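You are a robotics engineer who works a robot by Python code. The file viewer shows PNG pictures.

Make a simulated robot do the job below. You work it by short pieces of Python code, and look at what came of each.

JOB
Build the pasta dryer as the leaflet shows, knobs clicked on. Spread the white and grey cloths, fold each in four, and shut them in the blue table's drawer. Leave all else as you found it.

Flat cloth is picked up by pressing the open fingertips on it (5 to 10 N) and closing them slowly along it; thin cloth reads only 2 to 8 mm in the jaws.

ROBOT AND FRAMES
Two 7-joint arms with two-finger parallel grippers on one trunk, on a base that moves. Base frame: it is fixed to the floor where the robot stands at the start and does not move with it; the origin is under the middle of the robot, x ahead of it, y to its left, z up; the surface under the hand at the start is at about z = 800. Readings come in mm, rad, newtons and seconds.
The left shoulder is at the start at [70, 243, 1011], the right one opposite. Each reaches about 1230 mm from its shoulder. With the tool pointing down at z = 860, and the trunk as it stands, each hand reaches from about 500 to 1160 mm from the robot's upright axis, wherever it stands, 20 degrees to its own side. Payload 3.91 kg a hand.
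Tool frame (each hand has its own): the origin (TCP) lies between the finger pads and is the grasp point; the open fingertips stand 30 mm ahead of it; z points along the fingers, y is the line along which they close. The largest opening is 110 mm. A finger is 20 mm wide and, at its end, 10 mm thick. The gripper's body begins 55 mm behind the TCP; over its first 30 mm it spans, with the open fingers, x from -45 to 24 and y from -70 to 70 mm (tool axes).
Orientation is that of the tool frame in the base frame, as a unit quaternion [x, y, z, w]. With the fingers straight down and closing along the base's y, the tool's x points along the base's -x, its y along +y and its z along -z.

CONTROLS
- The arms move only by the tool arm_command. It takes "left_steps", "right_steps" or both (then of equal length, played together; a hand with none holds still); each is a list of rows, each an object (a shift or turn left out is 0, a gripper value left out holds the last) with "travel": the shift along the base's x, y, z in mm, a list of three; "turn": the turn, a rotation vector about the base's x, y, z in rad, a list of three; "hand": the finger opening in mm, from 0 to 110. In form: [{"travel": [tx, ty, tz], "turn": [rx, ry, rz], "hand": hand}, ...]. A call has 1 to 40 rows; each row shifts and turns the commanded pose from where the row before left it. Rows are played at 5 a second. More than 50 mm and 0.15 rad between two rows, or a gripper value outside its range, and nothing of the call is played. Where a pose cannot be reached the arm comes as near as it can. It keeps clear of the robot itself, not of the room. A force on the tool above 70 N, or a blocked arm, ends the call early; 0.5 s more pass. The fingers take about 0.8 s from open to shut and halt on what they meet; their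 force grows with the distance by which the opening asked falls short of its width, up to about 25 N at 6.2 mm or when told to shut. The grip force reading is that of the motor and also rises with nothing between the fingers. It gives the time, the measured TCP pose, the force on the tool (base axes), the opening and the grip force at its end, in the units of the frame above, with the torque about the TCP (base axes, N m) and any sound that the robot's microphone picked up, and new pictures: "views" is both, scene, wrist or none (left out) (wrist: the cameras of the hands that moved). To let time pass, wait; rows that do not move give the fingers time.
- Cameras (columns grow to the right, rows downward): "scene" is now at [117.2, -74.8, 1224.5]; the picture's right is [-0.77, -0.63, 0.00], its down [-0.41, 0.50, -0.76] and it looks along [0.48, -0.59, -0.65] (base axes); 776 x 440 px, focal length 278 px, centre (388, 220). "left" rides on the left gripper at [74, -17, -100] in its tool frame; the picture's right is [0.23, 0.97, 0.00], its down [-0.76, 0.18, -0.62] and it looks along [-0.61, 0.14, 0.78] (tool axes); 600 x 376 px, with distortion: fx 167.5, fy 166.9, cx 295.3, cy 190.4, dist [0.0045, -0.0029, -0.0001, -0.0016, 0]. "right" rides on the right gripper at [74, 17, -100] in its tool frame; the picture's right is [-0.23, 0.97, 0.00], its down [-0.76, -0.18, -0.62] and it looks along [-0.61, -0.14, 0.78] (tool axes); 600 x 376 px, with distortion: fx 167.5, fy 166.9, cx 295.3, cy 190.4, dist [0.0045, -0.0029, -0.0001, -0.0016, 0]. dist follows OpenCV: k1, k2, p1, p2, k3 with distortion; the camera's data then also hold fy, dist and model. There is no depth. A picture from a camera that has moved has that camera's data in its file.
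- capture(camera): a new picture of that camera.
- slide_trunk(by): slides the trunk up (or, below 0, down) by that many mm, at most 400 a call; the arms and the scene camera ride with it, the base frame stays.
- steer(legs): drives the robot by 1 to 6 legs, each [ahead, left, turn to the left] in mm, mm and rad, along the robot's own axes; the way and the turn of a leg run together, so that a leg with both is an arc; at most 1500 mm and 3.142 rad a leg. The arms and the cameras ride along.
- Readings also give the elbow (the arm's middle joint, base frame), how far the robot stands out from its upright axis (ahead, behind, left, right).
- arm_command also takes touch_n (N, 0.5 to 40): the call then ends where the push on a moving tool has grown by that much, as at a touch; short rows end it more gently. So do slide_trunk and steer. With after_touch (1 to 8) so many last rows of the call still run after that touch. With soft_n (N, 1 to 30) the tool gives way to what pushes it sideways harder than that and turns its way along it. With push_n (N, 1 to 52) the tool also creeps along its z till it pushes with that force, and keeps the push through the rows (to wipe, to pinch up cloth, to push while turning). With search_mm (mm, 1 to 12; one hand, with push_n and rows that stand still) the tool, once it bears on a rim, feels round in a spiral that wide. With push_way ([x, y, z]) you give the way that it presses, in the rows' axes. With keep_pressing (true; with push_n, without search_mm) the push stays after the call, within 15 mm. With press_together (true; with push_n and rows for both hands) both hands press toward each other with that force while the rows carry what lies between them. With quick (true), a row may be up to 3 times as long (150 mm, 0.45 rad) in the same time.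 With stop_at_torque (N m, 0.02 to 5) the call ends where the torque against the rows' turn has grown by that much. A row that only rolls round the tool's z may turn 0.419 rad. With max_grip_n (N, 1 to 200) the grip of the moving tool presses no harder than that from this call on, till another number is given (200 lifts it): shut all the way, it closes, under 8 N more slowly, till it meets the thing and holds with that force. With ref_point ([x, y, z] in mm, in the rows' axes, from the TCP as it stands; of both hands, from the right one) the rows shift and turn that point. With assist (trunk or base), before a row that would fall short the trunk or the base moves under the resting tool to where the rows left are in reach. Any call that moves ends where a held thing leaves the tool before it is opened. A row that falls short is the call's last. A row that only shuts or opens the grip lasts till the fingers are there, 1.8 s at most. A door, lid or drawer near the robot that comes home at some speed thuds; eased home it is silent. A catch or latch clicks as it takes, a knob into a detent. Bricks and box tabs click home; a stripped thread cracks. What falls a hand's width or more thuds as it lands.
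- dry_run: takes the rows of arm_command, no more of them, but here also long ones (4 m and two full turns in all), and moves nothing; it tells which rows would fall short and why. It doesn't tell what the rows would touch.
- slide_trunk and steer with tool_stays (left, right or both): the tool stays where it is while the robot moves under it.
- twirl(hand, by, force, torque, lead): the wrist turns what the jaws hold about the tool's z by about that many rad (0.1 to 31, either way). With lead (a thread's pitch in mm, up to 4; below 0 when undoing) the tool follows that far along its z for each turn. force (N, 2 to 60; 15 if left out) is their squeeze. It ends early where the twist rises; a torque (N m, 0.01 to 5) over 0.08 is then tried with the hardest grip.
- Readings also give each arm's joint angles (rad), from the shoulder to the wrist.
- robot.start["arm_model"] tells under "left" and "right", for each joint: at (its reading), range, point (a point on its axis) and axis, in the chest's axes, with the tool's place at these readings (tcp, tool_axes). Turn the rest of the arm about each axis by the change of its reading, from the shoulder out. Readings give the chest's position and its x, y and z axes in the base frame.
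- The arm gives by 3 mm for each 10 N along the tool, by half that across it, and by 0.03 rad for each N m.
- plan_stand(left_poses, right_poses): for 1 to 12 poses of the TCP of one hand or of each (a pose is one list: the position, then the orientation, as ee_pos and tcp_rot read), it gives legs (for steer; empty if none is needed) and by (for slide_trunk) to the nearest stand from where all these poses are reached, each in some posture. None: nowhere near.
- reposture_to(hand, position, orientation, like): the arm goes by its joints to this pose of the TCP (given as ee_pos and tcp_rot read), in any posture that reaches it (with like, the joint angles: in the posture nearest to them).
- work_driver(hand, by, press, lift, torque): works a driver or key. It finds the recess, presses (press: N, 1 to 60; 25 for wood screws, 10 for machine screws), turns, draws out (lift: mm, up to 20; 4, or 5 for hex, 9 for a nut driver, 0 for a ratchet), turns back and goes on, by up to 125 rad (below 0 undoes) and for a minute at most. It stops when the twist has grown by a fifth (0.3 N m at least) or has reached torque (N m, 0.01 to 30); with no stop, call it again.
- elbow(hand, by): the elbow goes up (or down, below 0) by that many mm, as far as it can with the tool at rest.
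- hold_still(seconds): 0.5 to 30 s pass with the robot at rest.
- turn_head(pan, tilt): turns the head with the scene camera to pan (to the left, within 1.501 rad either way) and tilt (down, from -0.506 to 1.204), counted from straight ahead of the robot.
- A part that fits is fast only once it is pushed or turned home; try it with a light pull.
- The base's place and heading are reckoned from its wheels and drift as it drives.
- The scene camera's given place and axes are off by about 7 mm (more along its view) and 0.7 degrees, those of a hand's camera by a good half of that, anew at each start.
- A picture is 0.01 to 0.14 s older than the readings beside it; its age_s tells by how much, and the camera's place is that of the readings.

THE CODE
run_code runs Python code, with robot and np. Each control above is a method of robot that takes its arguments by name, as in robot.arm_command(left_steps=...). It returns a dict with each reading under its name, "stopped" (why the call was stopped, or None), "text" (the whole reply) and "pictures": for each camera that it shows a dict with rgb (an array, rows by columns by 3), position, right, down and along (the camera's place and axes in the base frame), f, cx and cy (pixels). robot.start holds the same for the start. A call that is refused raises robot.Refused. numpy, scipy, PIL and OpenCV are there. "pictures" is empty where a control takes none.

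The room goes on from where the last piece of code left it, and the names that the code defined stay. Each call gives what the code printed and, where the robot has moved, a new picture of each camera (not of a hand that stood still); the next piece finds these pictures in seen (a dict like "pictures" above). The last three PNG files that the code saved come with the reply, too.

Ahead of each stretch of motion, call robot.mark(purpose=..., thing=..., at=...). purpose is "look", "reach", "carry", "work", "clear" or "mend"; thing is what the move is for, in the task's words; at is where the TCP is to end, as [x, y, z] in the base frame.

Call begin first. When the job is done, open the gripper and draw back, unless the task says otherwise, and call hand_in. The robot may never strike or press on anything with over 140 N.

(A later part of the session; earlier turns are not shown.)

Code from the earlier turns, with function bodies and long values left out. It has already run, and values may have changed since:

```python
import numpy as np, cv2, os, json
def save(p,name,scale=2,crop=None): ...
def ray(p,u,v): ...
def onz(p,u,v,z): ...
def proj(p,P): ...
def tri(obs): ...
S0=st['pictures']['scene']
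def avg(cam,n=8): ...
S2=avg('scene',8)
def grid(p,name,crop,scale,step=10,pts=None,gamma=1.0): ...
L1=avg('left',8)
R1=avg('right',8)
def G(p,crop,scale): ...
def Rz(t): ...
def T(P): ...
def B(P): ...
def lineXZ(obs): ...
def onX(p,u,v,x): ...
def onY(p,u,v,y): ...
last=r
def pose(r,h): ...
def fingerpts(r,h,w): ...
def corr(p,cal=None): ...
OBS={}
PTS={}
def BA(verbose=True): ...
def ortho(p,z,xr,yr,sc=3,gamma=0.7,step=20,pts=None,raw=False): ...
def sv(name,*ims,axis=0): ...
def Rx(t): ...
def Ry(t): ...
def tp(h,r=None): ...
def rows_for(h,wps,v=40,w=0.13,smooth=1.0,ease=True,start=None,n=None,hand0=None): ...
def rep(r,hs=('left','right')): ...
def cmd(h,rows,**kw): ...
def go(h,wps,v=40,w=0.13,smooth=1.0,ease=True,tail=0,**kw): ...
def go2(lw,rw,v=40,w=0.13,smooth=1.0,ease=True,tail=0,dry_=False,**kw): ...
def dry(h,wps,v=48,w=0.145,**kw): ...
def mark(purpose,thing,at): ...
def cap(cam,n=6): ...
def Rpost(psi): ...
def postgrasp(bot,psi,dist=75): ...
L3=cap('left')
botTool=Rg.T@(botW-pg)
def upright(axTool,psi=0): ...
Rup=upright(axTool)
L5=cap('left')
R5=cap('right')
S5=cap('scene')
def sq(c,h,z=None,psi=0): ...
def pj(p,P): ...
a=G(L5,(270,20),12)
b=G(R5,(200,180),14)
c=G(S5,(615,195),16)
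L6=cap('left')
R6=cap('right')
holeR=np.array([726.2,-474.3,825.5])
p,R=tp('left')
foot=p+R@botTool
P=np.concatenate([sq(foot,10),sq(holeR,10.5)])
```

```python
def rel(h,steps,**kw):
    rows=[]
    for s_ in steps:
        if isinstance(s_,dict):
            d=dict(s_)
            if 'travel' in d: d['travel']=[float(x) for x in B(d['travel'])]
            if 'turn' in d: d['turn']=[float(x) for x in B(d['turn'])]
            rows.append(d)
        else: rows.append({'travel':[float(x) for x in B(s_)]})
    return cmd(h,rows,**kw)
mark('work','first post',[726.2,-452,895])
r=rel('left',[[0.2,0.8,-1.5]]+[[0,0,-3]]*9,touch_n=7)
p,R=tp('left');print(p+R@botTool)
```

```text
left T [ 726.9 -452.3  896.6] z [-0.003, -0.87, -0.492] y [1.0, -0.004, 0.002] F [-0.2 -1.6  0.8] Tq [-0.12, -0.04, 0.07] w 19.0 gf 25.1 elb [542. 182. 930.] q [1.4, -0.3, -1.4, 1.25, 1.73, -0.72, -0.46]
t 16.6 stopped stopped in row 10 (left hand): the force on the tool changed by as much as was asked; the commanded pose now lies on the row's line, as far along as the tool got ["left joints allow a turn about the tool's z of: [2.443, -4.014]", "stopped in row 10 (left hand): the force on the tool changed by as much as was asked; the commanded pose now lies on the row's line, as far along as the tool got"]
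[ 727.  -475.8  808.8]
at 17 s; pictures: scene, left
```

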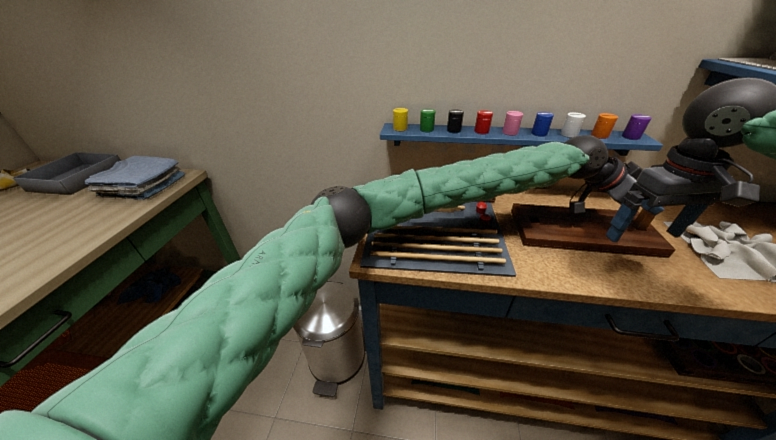

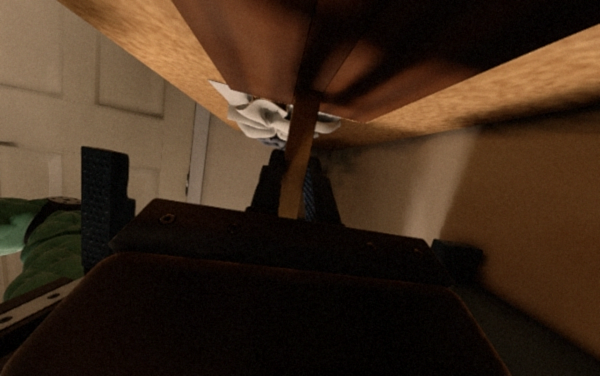

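```python
r=rel('left',[[0,0,0]]*8,push_n=20,push_way=[0,0,-1])
p,R=tp('left');print(p+R@botTool)
L7=cap('left')
grid(L7,'a.png',(250,60,370,180),8,5,gamma=0.4)
```

```text
left T [ 726.9 -451.3  896.4] z [-0.003, -0.877, -0.48] y [1.0, -0.005, 0.002] F [ 0.1 -1.4 20.1] Tq [-0.41, -0.01, 0.1] w 19.0 gf 24.8 elb [541. 182. 925.] q [1.39, -0.3, -1.4, 1.25, 1.73, -0.71, -0.46]
t 18.5 stopped None ["left joints allow a turn about the tool's z of: [2.443, -4.014]"]
[ 726.9 -476.   809. ]
at 19 s; pictures: scene, a.png
```

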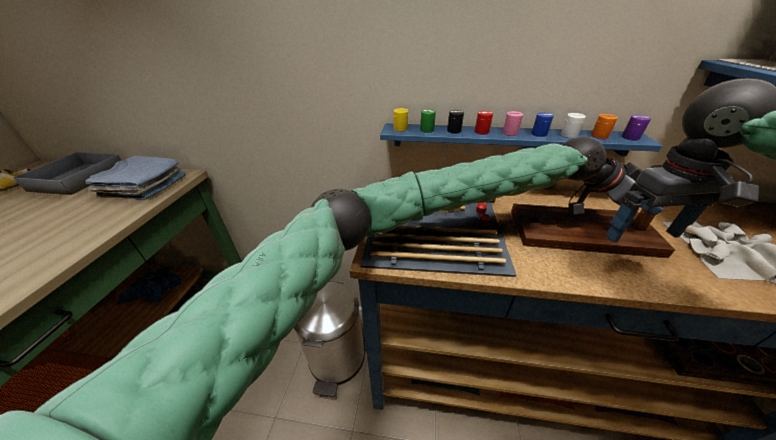

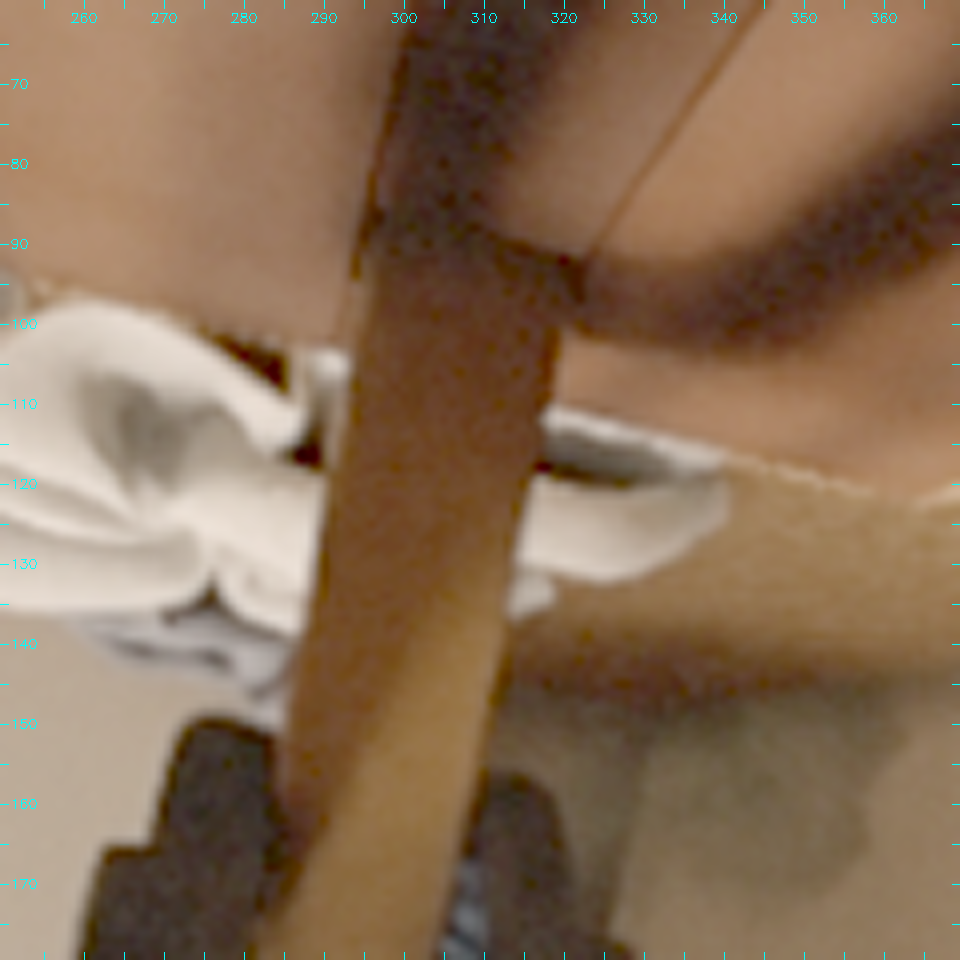

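```python
r=rel('left',[[0,0,0]]*6,push_n=38,push_way=[0,0,-1])
p,R=tp('left');print(p+R@botTool)
L8=cap('left')
grid(L8,'a.png',(250,60,370,180),8,5,gamma=0.4)
```

```text
left T [ 726.8 -451.1  881.2] z [-0.002, -0.879, -0.477] y [1.0, -0.003, 0.002] F [-0.2 -0.7 22.9] Tq [-0.43, -0.04, 0.12] w 19.5 gf 24.9 elb [539. 182. 913.] q [1.36, -0.3, -1.4, 1.25, 1.72, -0.71, -0.48]
t 20.2 stopped None ["left joints allow a turn about the tool's z of: [2.443, -4.014]"]
[ 726.9 -476.   793.9]
at 20 s; pictures: scene, left, a.png
```

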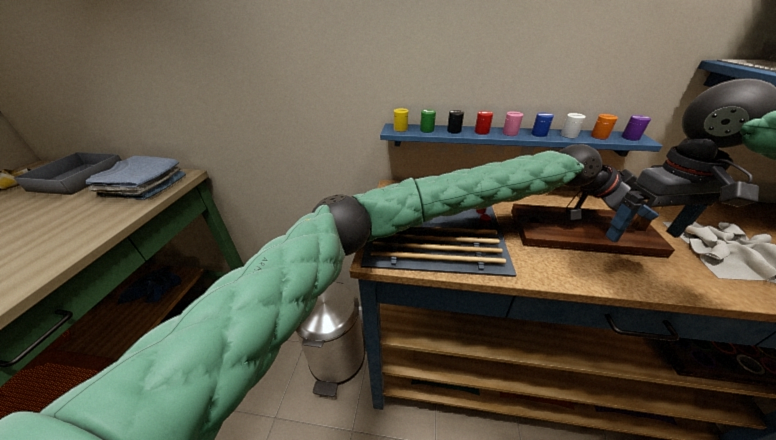

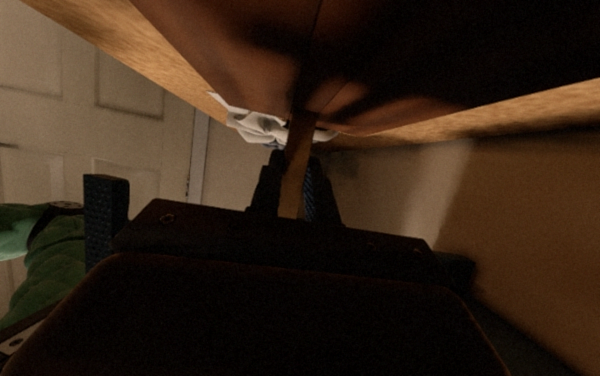

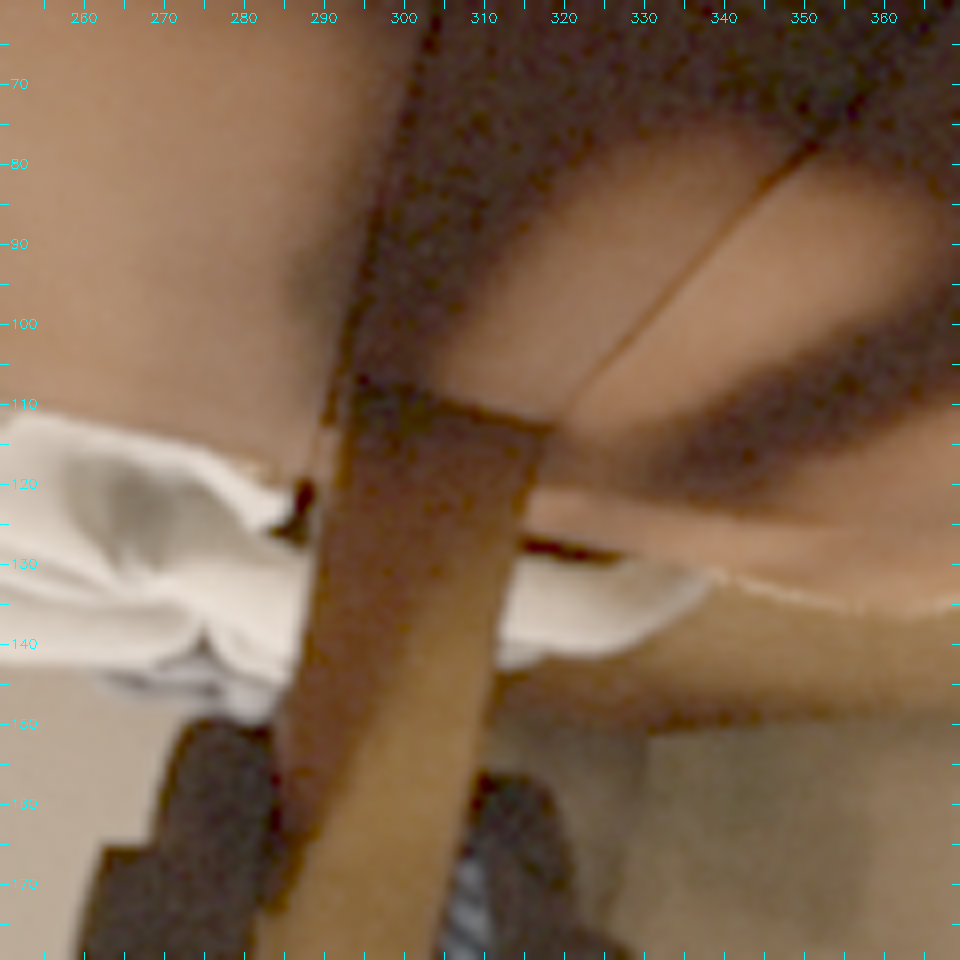

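```python
a=G(S2,(360,40),3.5);b=G(S0,(60,0),3);c=G(R1,(480,280),8)
cc=lambda q:(corr(q[0]),q[1],q[2])
print('shelf front top',lineXZ([cc(q) for q in[a(76,334),a(1061,368),c(400,479),c(950,441)]]))
print('shelf front bot',lineXZ([cc(q) for q in[a(76,349),a(1052,390),c(300,388),c(950,350)]]))
sv('a.png',ortho(L3,826.5,(690,850),(-80,180),4,gamma=0.55),ortho(L1,826.5,(690,850),(-80,180),4,gamma=0.55))
```

```text
shelf front top [842.6 977.7]
shelf front bot [846.4 963. ]
at 20 s; pictures: a.png
```

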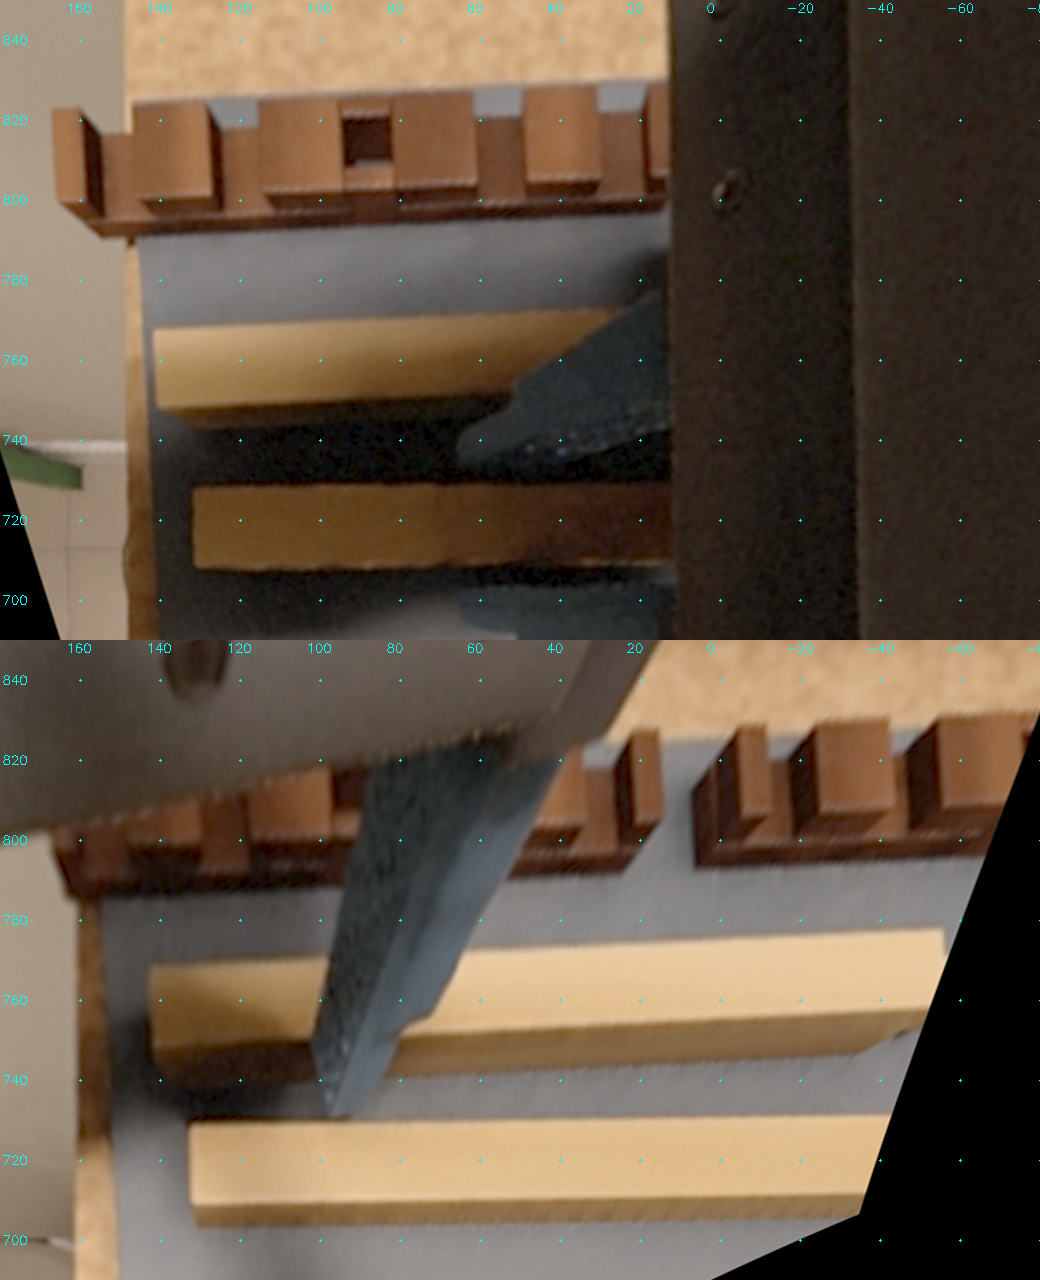

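```python
mark('clear','first post',[727,-390,925])
r=rel('left',[{'travel':[0,0,2],'hand':42},{'hand':42}])
bot2=np.array([757.8,141.6,817.3]);psi2=0.047
g2,Rg2=postgrasp(bot2,psi2);print(g2)
p,R=tp('left')
mark('reach','second post',g2)
r=go('left',[(p+[0,55,32],R),([735,-200,965],Rx(0.6)@R),([752,10,920],Rg2,36),(g2+[0,0,25],Rg2,32)],tail=1)
L9=cap('left')
sv('a.png',ortho(L9,826.5,(690,850),(-40,180),4,gamma=0.5,pts=[bot2,g2]))
```

```text
left T [ 726.9 -451.   874.7] z [-0.002, -0.867, -0.498] y [1.0, -0.004, 0.003] F [-0.5  0.6  0.5] Tq [0.01, -0.05, 0.06] w 42.2 gf 0.1 elb [539. 181. 915.] q [1.37, -0.3, -1.41, 1.25, 1.71, -0.72, -0.47]
t 21.2 stopped None ["left joints allow a turn about the tool's z of: [2.443, -4.014]"]
[761.9  53.4 840.2]
left T [761.7  52.8 865.9] z [-0.023, 0.494, -0.869] y [0.999, 0.045, -0.001] F [ 0.4 -0.1 -0.2] Tq [0.02, 0.03, 0.04] w 33.2 gf 0.1 elb [ 510.  373. 1183.] q [1.92, 0.06, -1.95, 1.53, 1.74, -1.72, -0.4]
t 25.6 stopped None ["left joints allow a turn about the tool's z of: [2.443, -3.491]"]
at 26 s; pictures: scene, left, a.png
```

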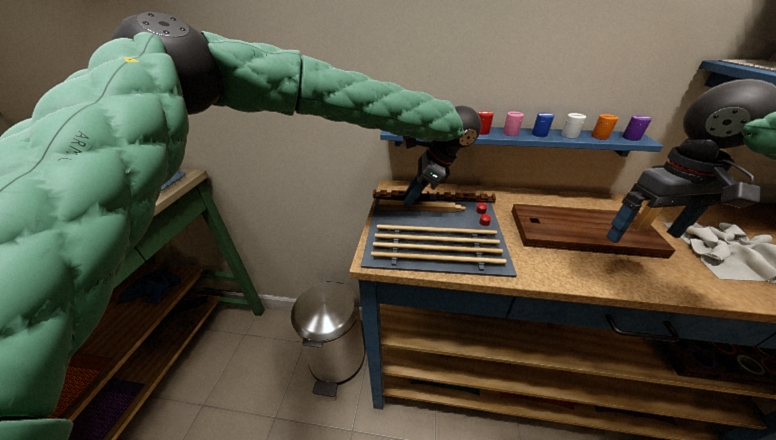

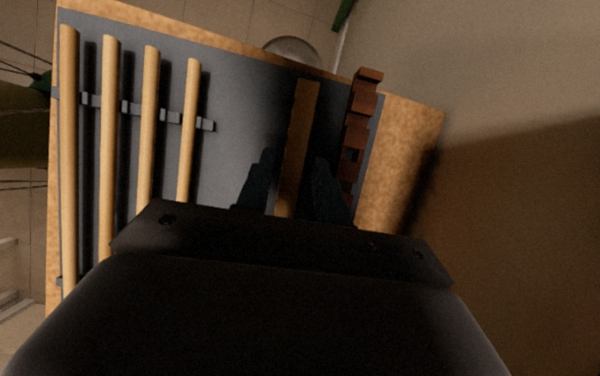

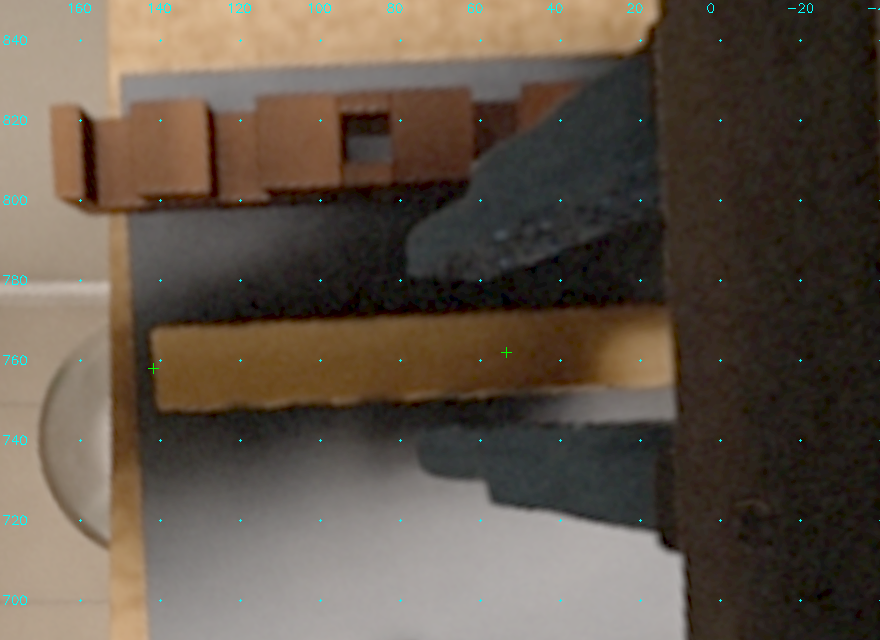

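```python
mark('reach','second post',g2)
r=rel('left',[[0,0.3,-12],[0,0.3,-9],[0,0,-4.3],{'hand':0},{},{}])
R7=cap('right');S7=cap('scene')
sv('a.png',ortho(S7,825.5,(640,810),(-530,-190),4),ortho(R7,825.5,(640,810),(-530,-190),4))
```

```text
left T [762.   54.2 840.5] z [-0.026, 0.496, -0.868] y [0.999, 0.046, -0.004] F [ 0.2 -0.1  0.1] Tq [0.03, 0.04, 0.04] w 19.0 gf 25.2 elb [ 516.  373. 1167.] q [1.89, 0.06, -1.96, 1.53, 1.72, -1.7, -0.39]
t 27.6 stopped None ["left joints allow a turn about the tool's z of: [2.618, -3.665]"]
at 28 s; pictures: scene, left, a.png
```

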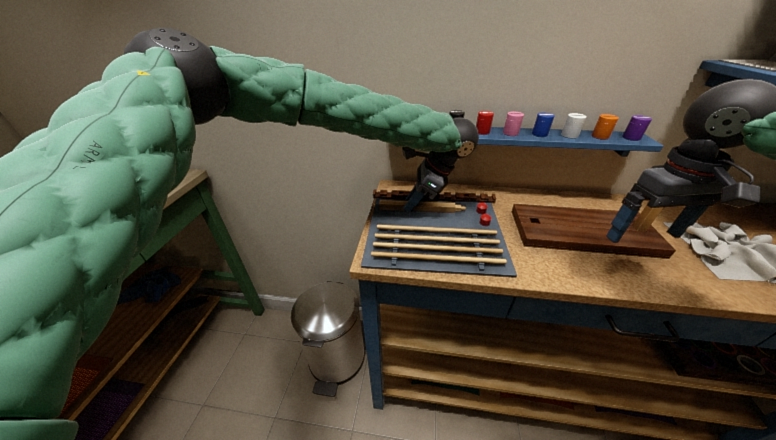

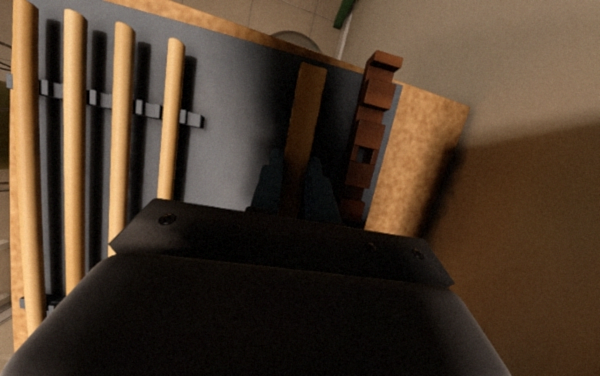

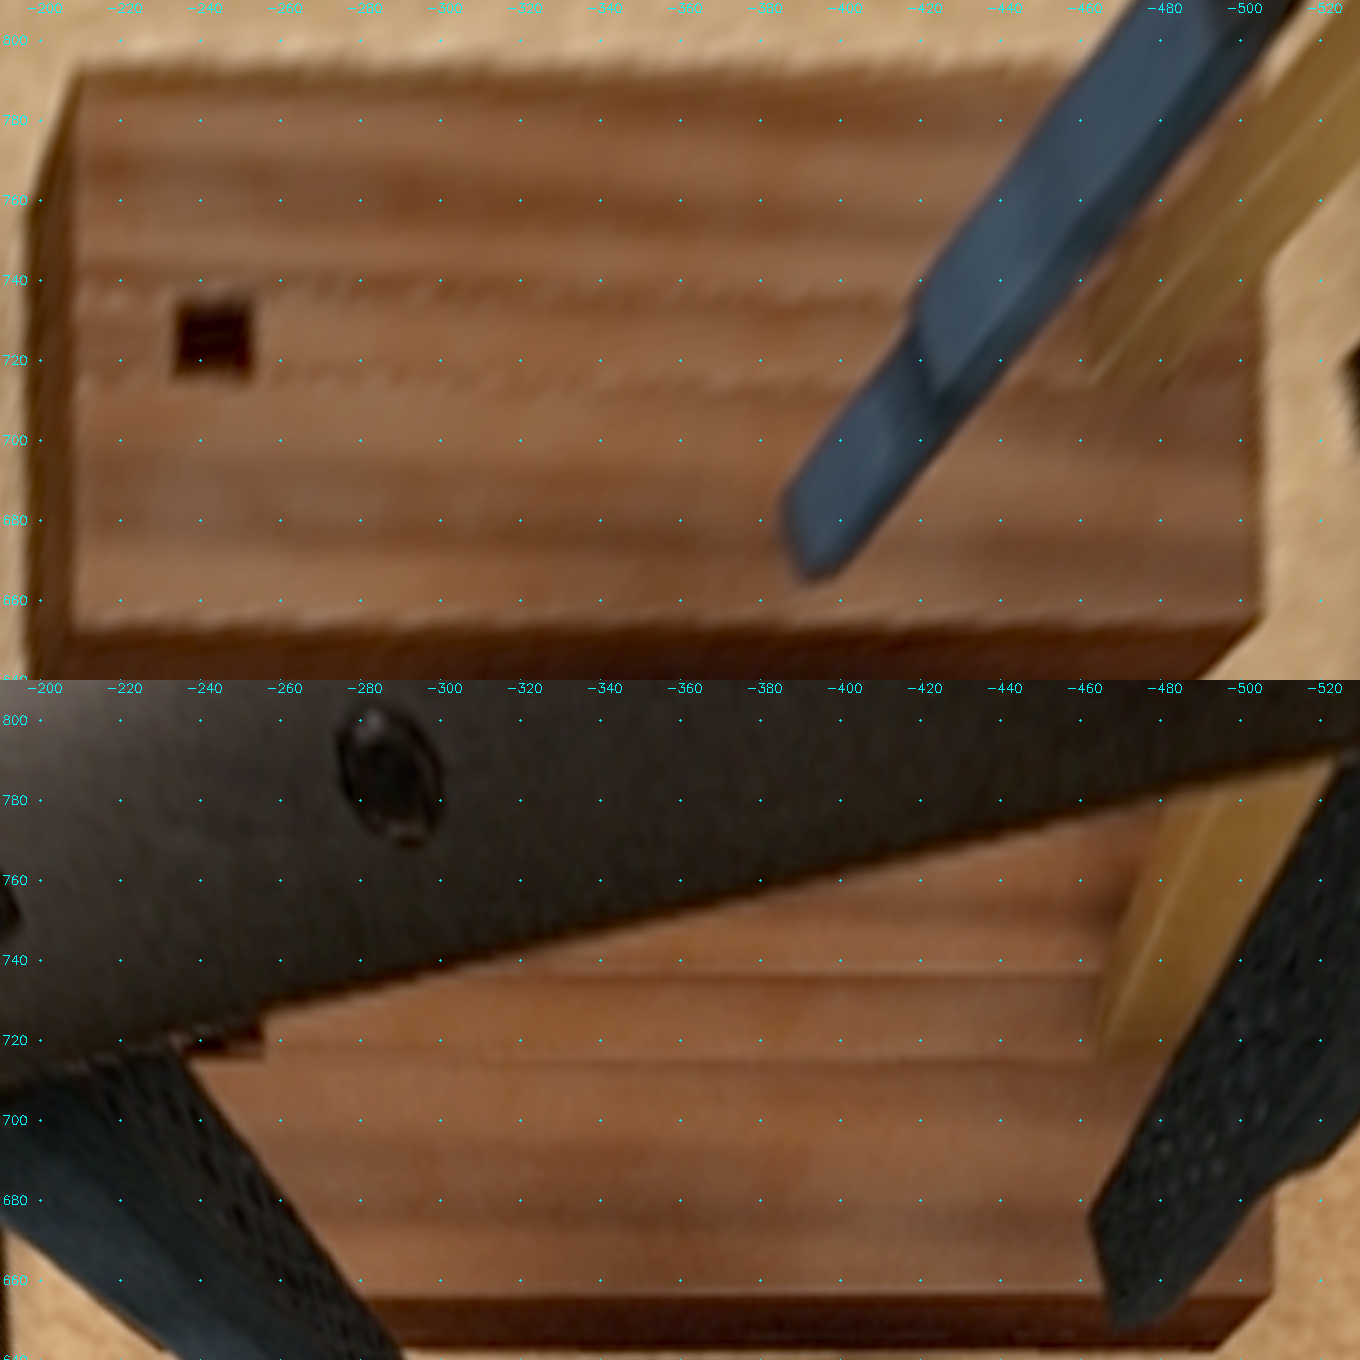

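```python
pg,Rg=tp('left')
yt=Rg[:,1];ax=np.cross([0,0,1.],yt);ax/=np.linalg.norm(ax)
botW=pg+ax*(141.6-pg[1])/ax[1];botW[2]=818.0
botTool=Rg.T@(botW-pg);botTool[1]=0;axTool=Rg.T@ax;print(botTool,axTool.round(3).tolist())
Rup=upright(axTool)
holeL=np.array([726.2,-244.4,825.5])
over=holeL+[0,0,4.5]-Rup@botTool;print(over)
mark('carry','second post',over-[0,0,21])
r=go('left',[(pg+[-10,-5,55],Rg),([735,-70,950],Rx(-0.6)@Rg),(over+[0,25,28],Rup),(over,Rup)],tail=1)
L10=cap('left');S10=cap('scene')
p,R=tp('left');foot=p+R@botTool;print(foot)
P=np.concatenate([sq(foot,10),sq(holeL,10.5)])
grid(L10,'a.png',(270,20,360,100),12,5,pts=pj(L10,P),gamma=0.4)
grid(S10,'c.png',(510,190,570,240),16,5,pts=pj(S10,P),gamma=0.5)
```

```text
[64.8  0.  63. ] [0.868, 0.0, 0.497]
[ 726.2 -221.9  917.5]
left T [ 725.8 -222.4  917.3] z [0.005, -0.865, -0.502] y [1.0, 0.007, -0.003] F [-0.8  0.6 -0.2] Tq [0.0, -0.06, 0.08] w 19.0 gf 24.6 elb [528. 403. 947.] q [1.44, 0.11, -1.41, 1.63, 1.85, -0.74, -0.46]
t 31.4 stopped None ["left joints allow a turn about the tool's z of: [2.443, -4.014]"]
[ 725.7 -244.3  829.7]
at 31 s; pictures: scene, left, a.png, c.png
```

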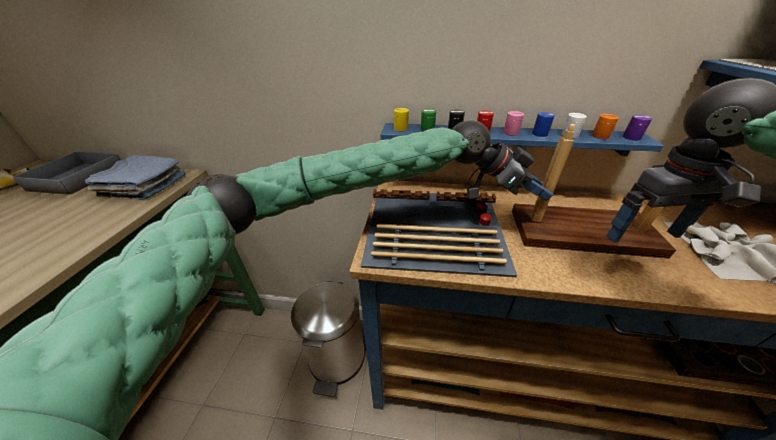

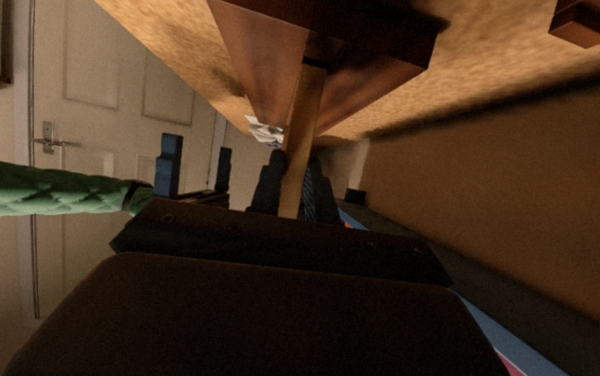

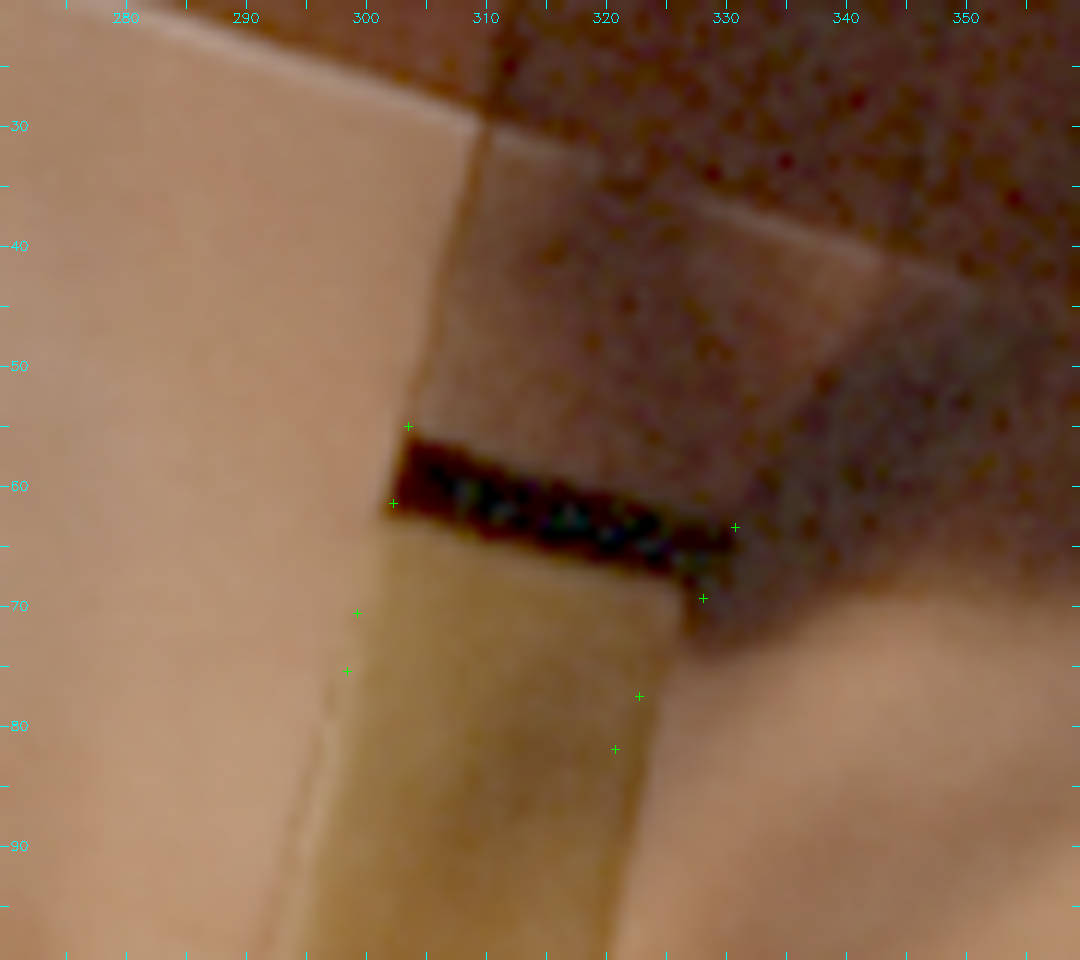

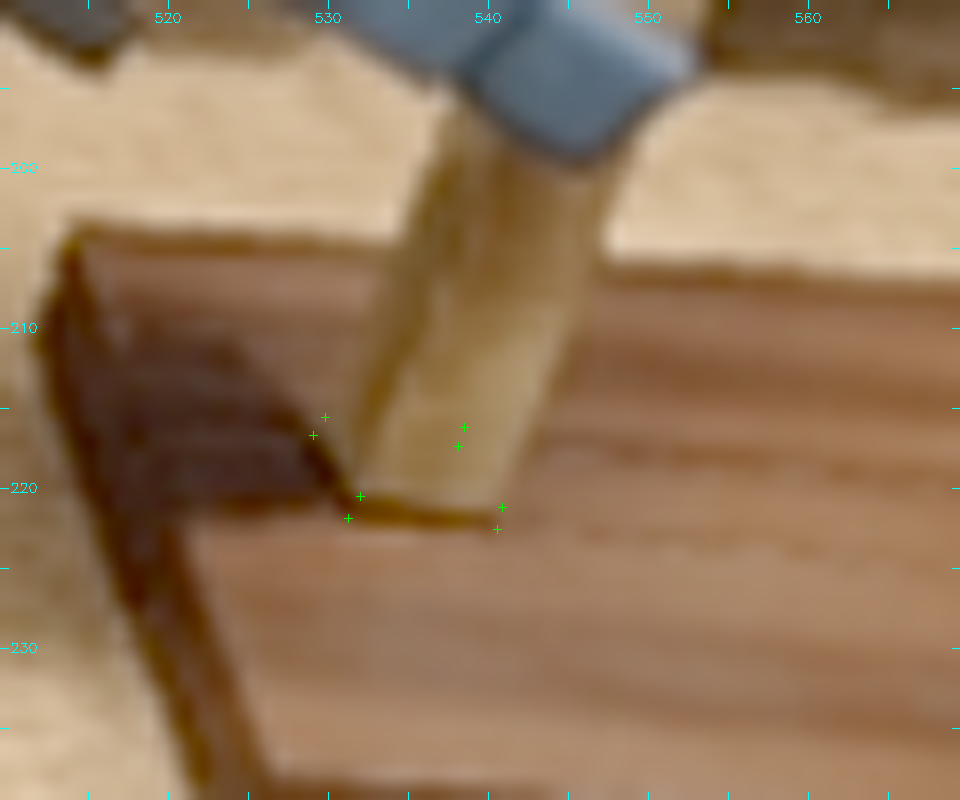

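```python
mark('work','second post',[726.5,-222,896])
r=rel('left',[[0.8,0,-2]]+[[0,0,-3]]*9,touch_n=10)
p,R=tp('left');print(p+R@botTool)
```

```text
left T [ 726.6 -222.2  895.7] z [0.007, -0.868, -0.496] y [1.0, 0.008, 0.001] F [-0.6  0.1 -0.2] Tq [-0.03, -0.06, 0.09] w 19.0 gf 24.7 elb [525. 404. 934.] q [1.42, 0.12, -1.42, 1.62, 1.84, -0.72, -0.48]
t 34.0 stopped stopped in row 10 (left hand): the force on the tool changed by as much as was asked; the commanded pose now lies on the row's line, as far along as the tool got ["left joints allow a turn about the tool's z of: [2.443, -4.014]", "stopped in row 10 (left hand): the force on the tool changed by as much as was asked; the commanded pose now lies on the row's line, as far along as the tool got"]
[ 726.8 -244.7  808.2]
at 34 s; pictures: scene, left
```

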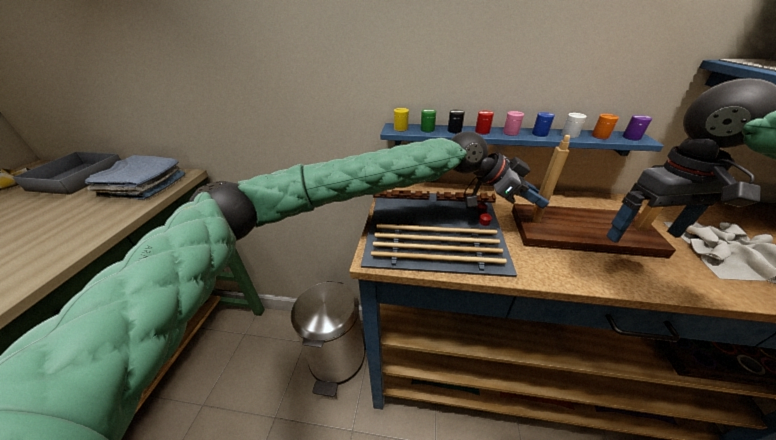

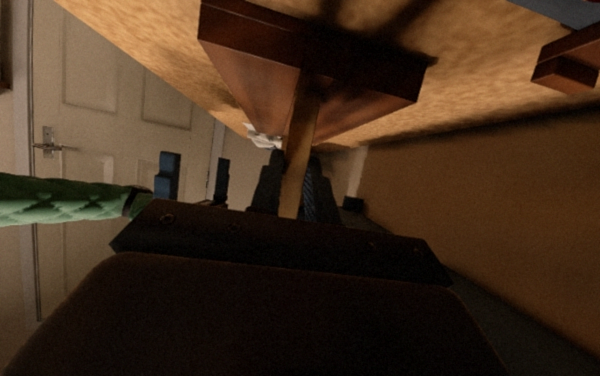

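```python
L11=cap('left',10)
grid(L11,'a.png',(300,160,600,376),4.5 if False else 4,10,gamma=0.35)
grid(L11,'b.png',(470,0,600,130),7,10,gamma=0.5)
S11=cap('scene',10)
grid(S11,'c.png',(520,110,600,230),10,10,gamma=0.7)
```

```text
at 34 s; pictures: a.png, b.png, c.png
```

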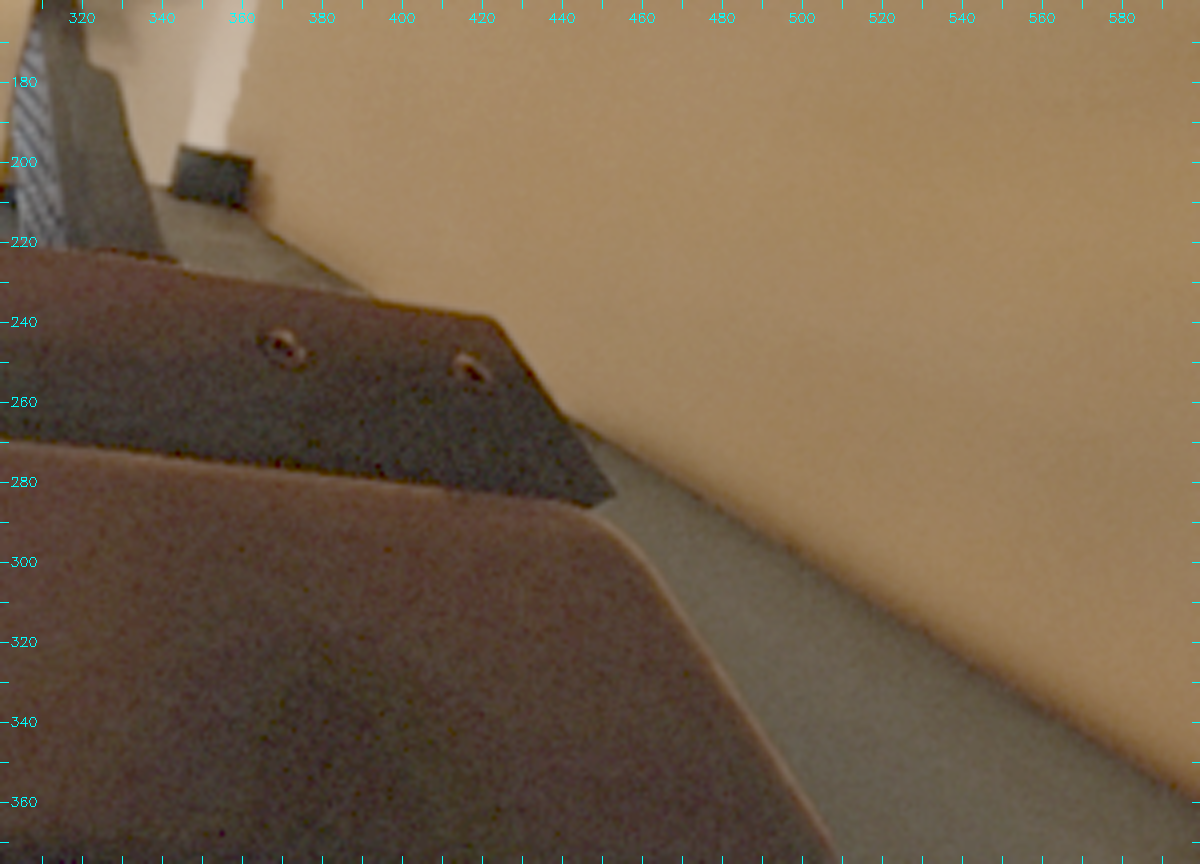

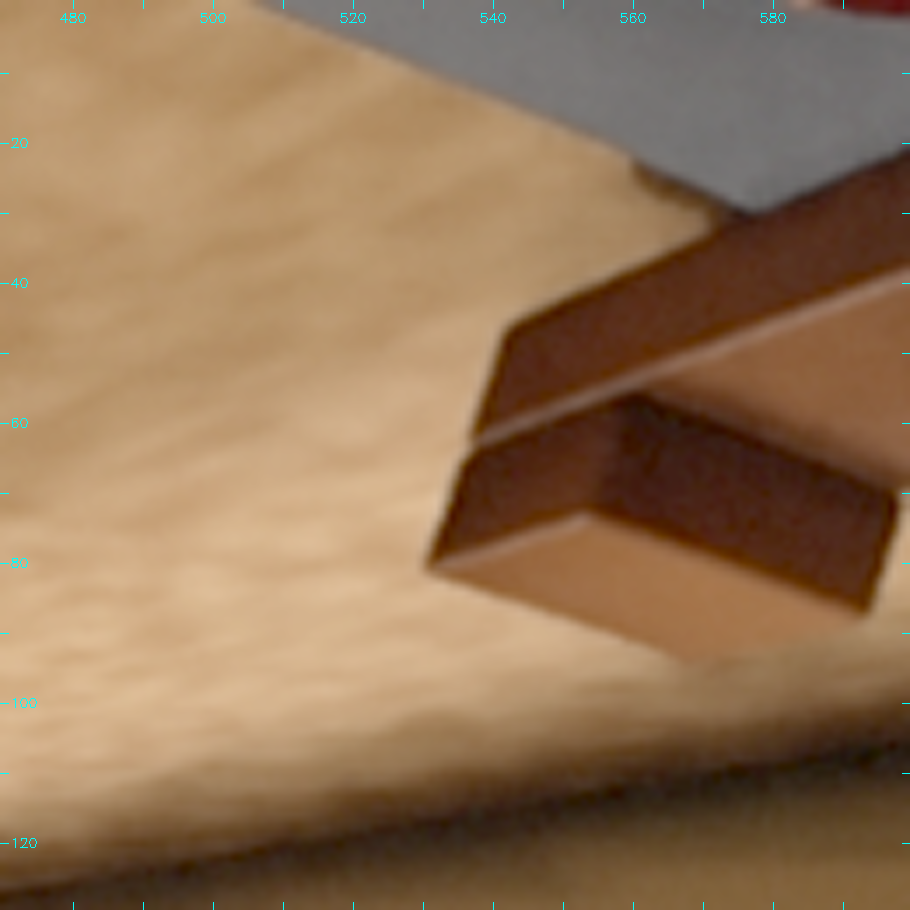

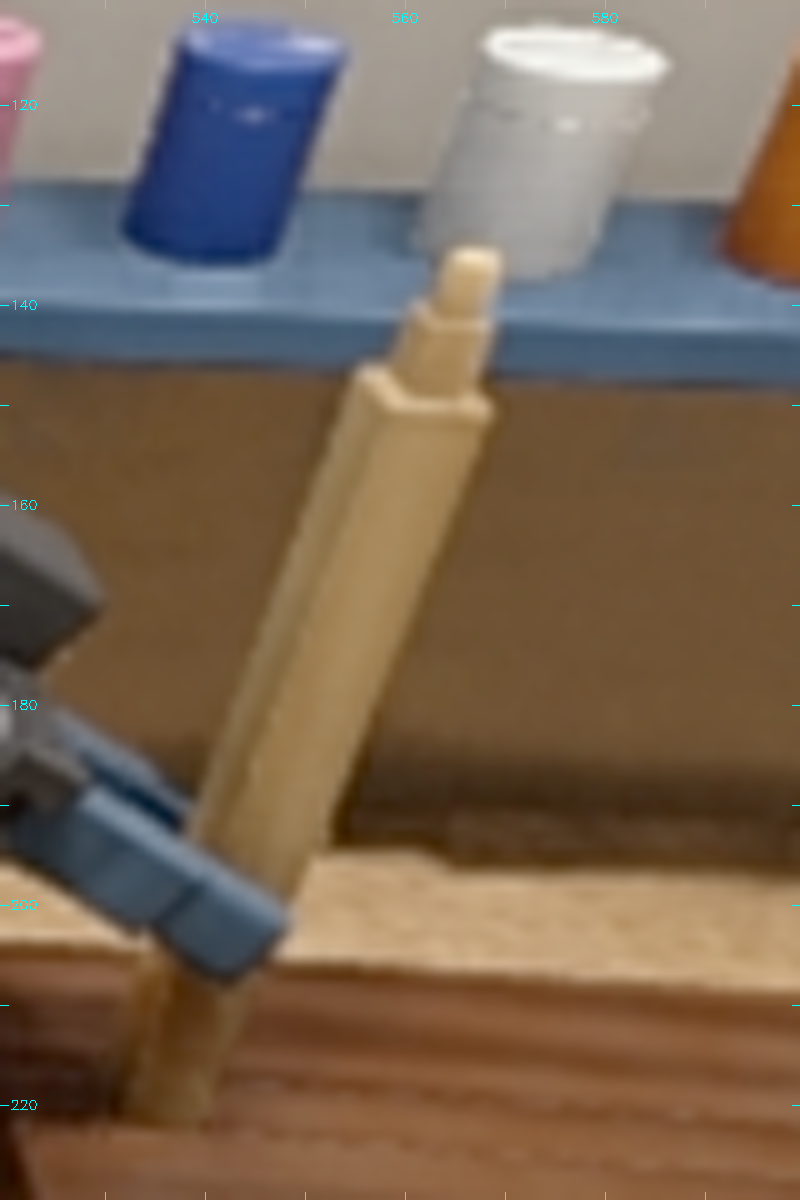

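```python
grid(L5,'a.png',(420,260,600,376),6,10,gamma=0.4)
a=G(S2,(360,40),3.5)
print('front bot',lineXZ([cc(q) for q in[a(76,349),a(1052,390),(L5,450,286),(L5,536,374)]]))
k=G(L11,(300,160),4)
print('back bot',lineXZ([cc(k(600,437)),cc(k(1190,795)),cc(a(400,350))]), 'z=963:',T(onz(*cc(k(1190,795)),963)))
k=G(S11,(520,110),10)
print('peg top',onX(*cc(k(473,255)),726.8),'tenon top near edge',onX(*cc(k(423,323)),720.8),onX(*cc(k(493,325)),720.8),'shoulder',onX(*cc(k(385,412)),716.8),onX(*cc(k(492,415)),716.8))
k=G(L11,(470,0),7)
print(tri([cc(k(428,570)),cc(G(S2,(340,170),7)(1094,195))]))
for q,z in((k(428,570),826.5),(k(585,513),826.5),(k(870,613),826.5),(k(505,330),807.5)): print(T(onz(*cc(q),z)))
```

```text
front bot [832.4 968.2]
back bot [897.3 953. ] z=963: [ 925.4 -155.7  963. ]
peg top [ 726.8 -243.8 1033.4] tenon top near edge [ 720.8 -236.7 1021.6] [ 720.8 -249.6 1021.8] shoulder [ 716.8 -234.1 1004.7] [ 716.8 -254.  1005. ]
(array([ 751.3, -353. ,  827.6]), [array([0.3, 0.9]), array([0. , 0.2])])
[ 814.4 -166.8  826.5]
[ 813.4 -159.9  826.5]
[ 835.6 -158.4  826.5]
[ 821.1 -171.2  807.5]
at 34 s; pictures: a.png
```

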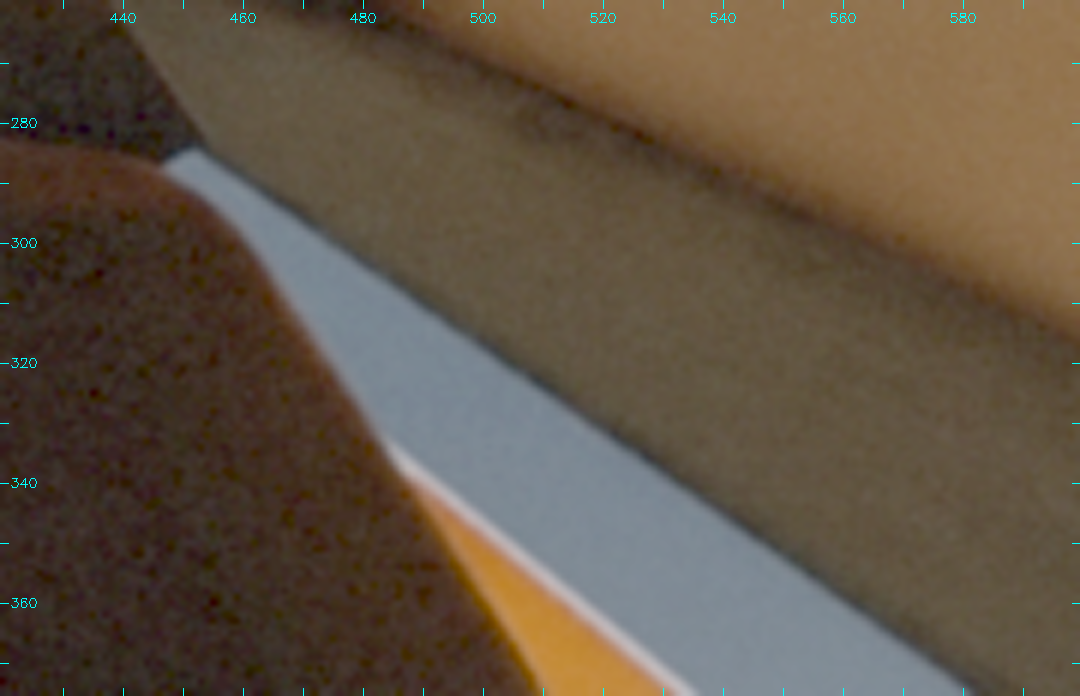

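```python
k=G(L5,(420,260),6)
print('front bot',lineXZ([cc(q) for q in[a(76,349),a(1052,390),k(205,150),k(970,690)]]))
print('front top',lineXZ([cc(q) for q in[a(76,334),a(1061,368),k(390,440),k(695,692)]]))
sv('a.png',ortho(S2,826.5,(690,860),(-180,20),5,gamma=0.55),ortho(L1,826.5,(690,860),(-180,20),5,gamma=0.55))
```

```text
front bot [841.1 965.1]
front top [841.2 978.3]
at 34 s; pictures: a.png
```

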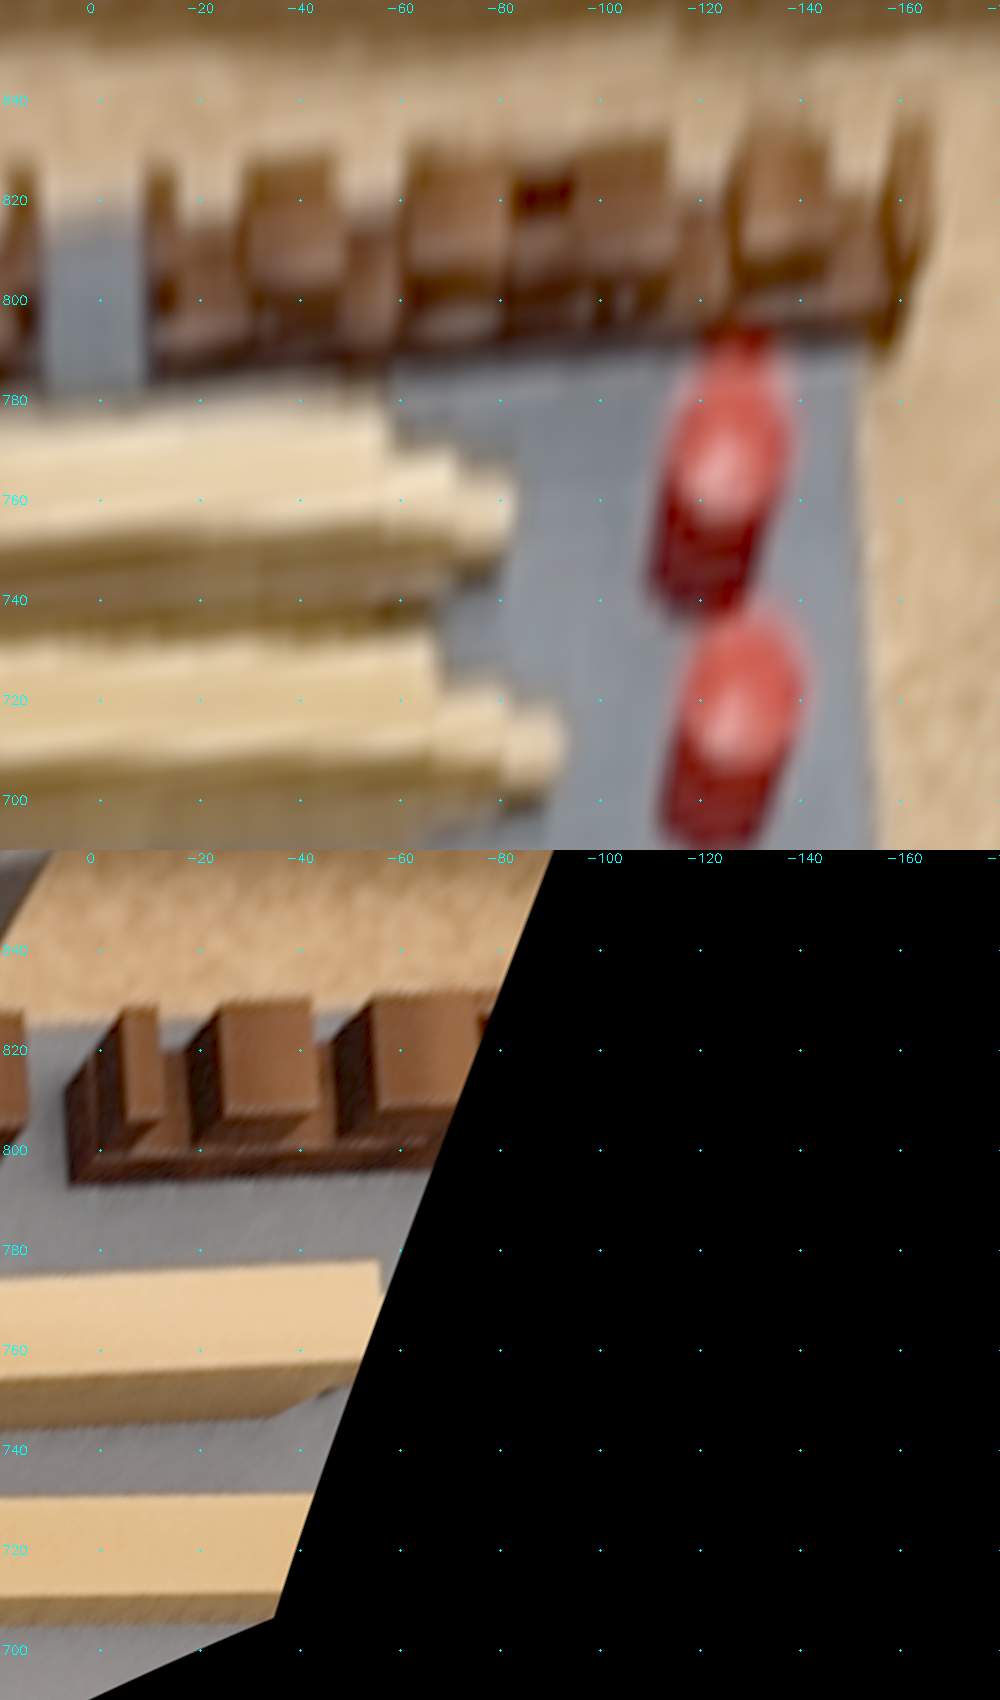

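```python
pl,Rl=pose(last,'left');pr,Rr=pose(last,'right')
def box(p,R,xs,ys,zs): return np.array([p+R@np.array([x,y,z]) for x in xs for y in ys for z in zs])
circ=lambda p,R,z,rad:np.array([p+R@np.array([rad*np.cos(t),rad*np.sin(t),z]) for t in np.linspace(0,6.283,13)])
P=np.concatenate([box(pl,Rl,(-30,24),(-55,55),(-105,-55)),circ(pl,Rl,-130,33),circ(pl,Rl,-190,41)])
grid(S2,'a.png',(320,90,420,220),8,10,pts=proj(corr(S2),P),gamma=0.5)
P=np.concatenate([box(pr,Rr,(-30,24),(-55,55),(-105,-55)),circ(pr,Rr,-130,33),circ(pr,Rr,-190,41)])
grid(S0,'b.png',(340,30,440,190),7,10,pts=proj(corr(S0),P),gamma=0.5)
```

```text
at 34 s; pictures: a.png, b.png
```

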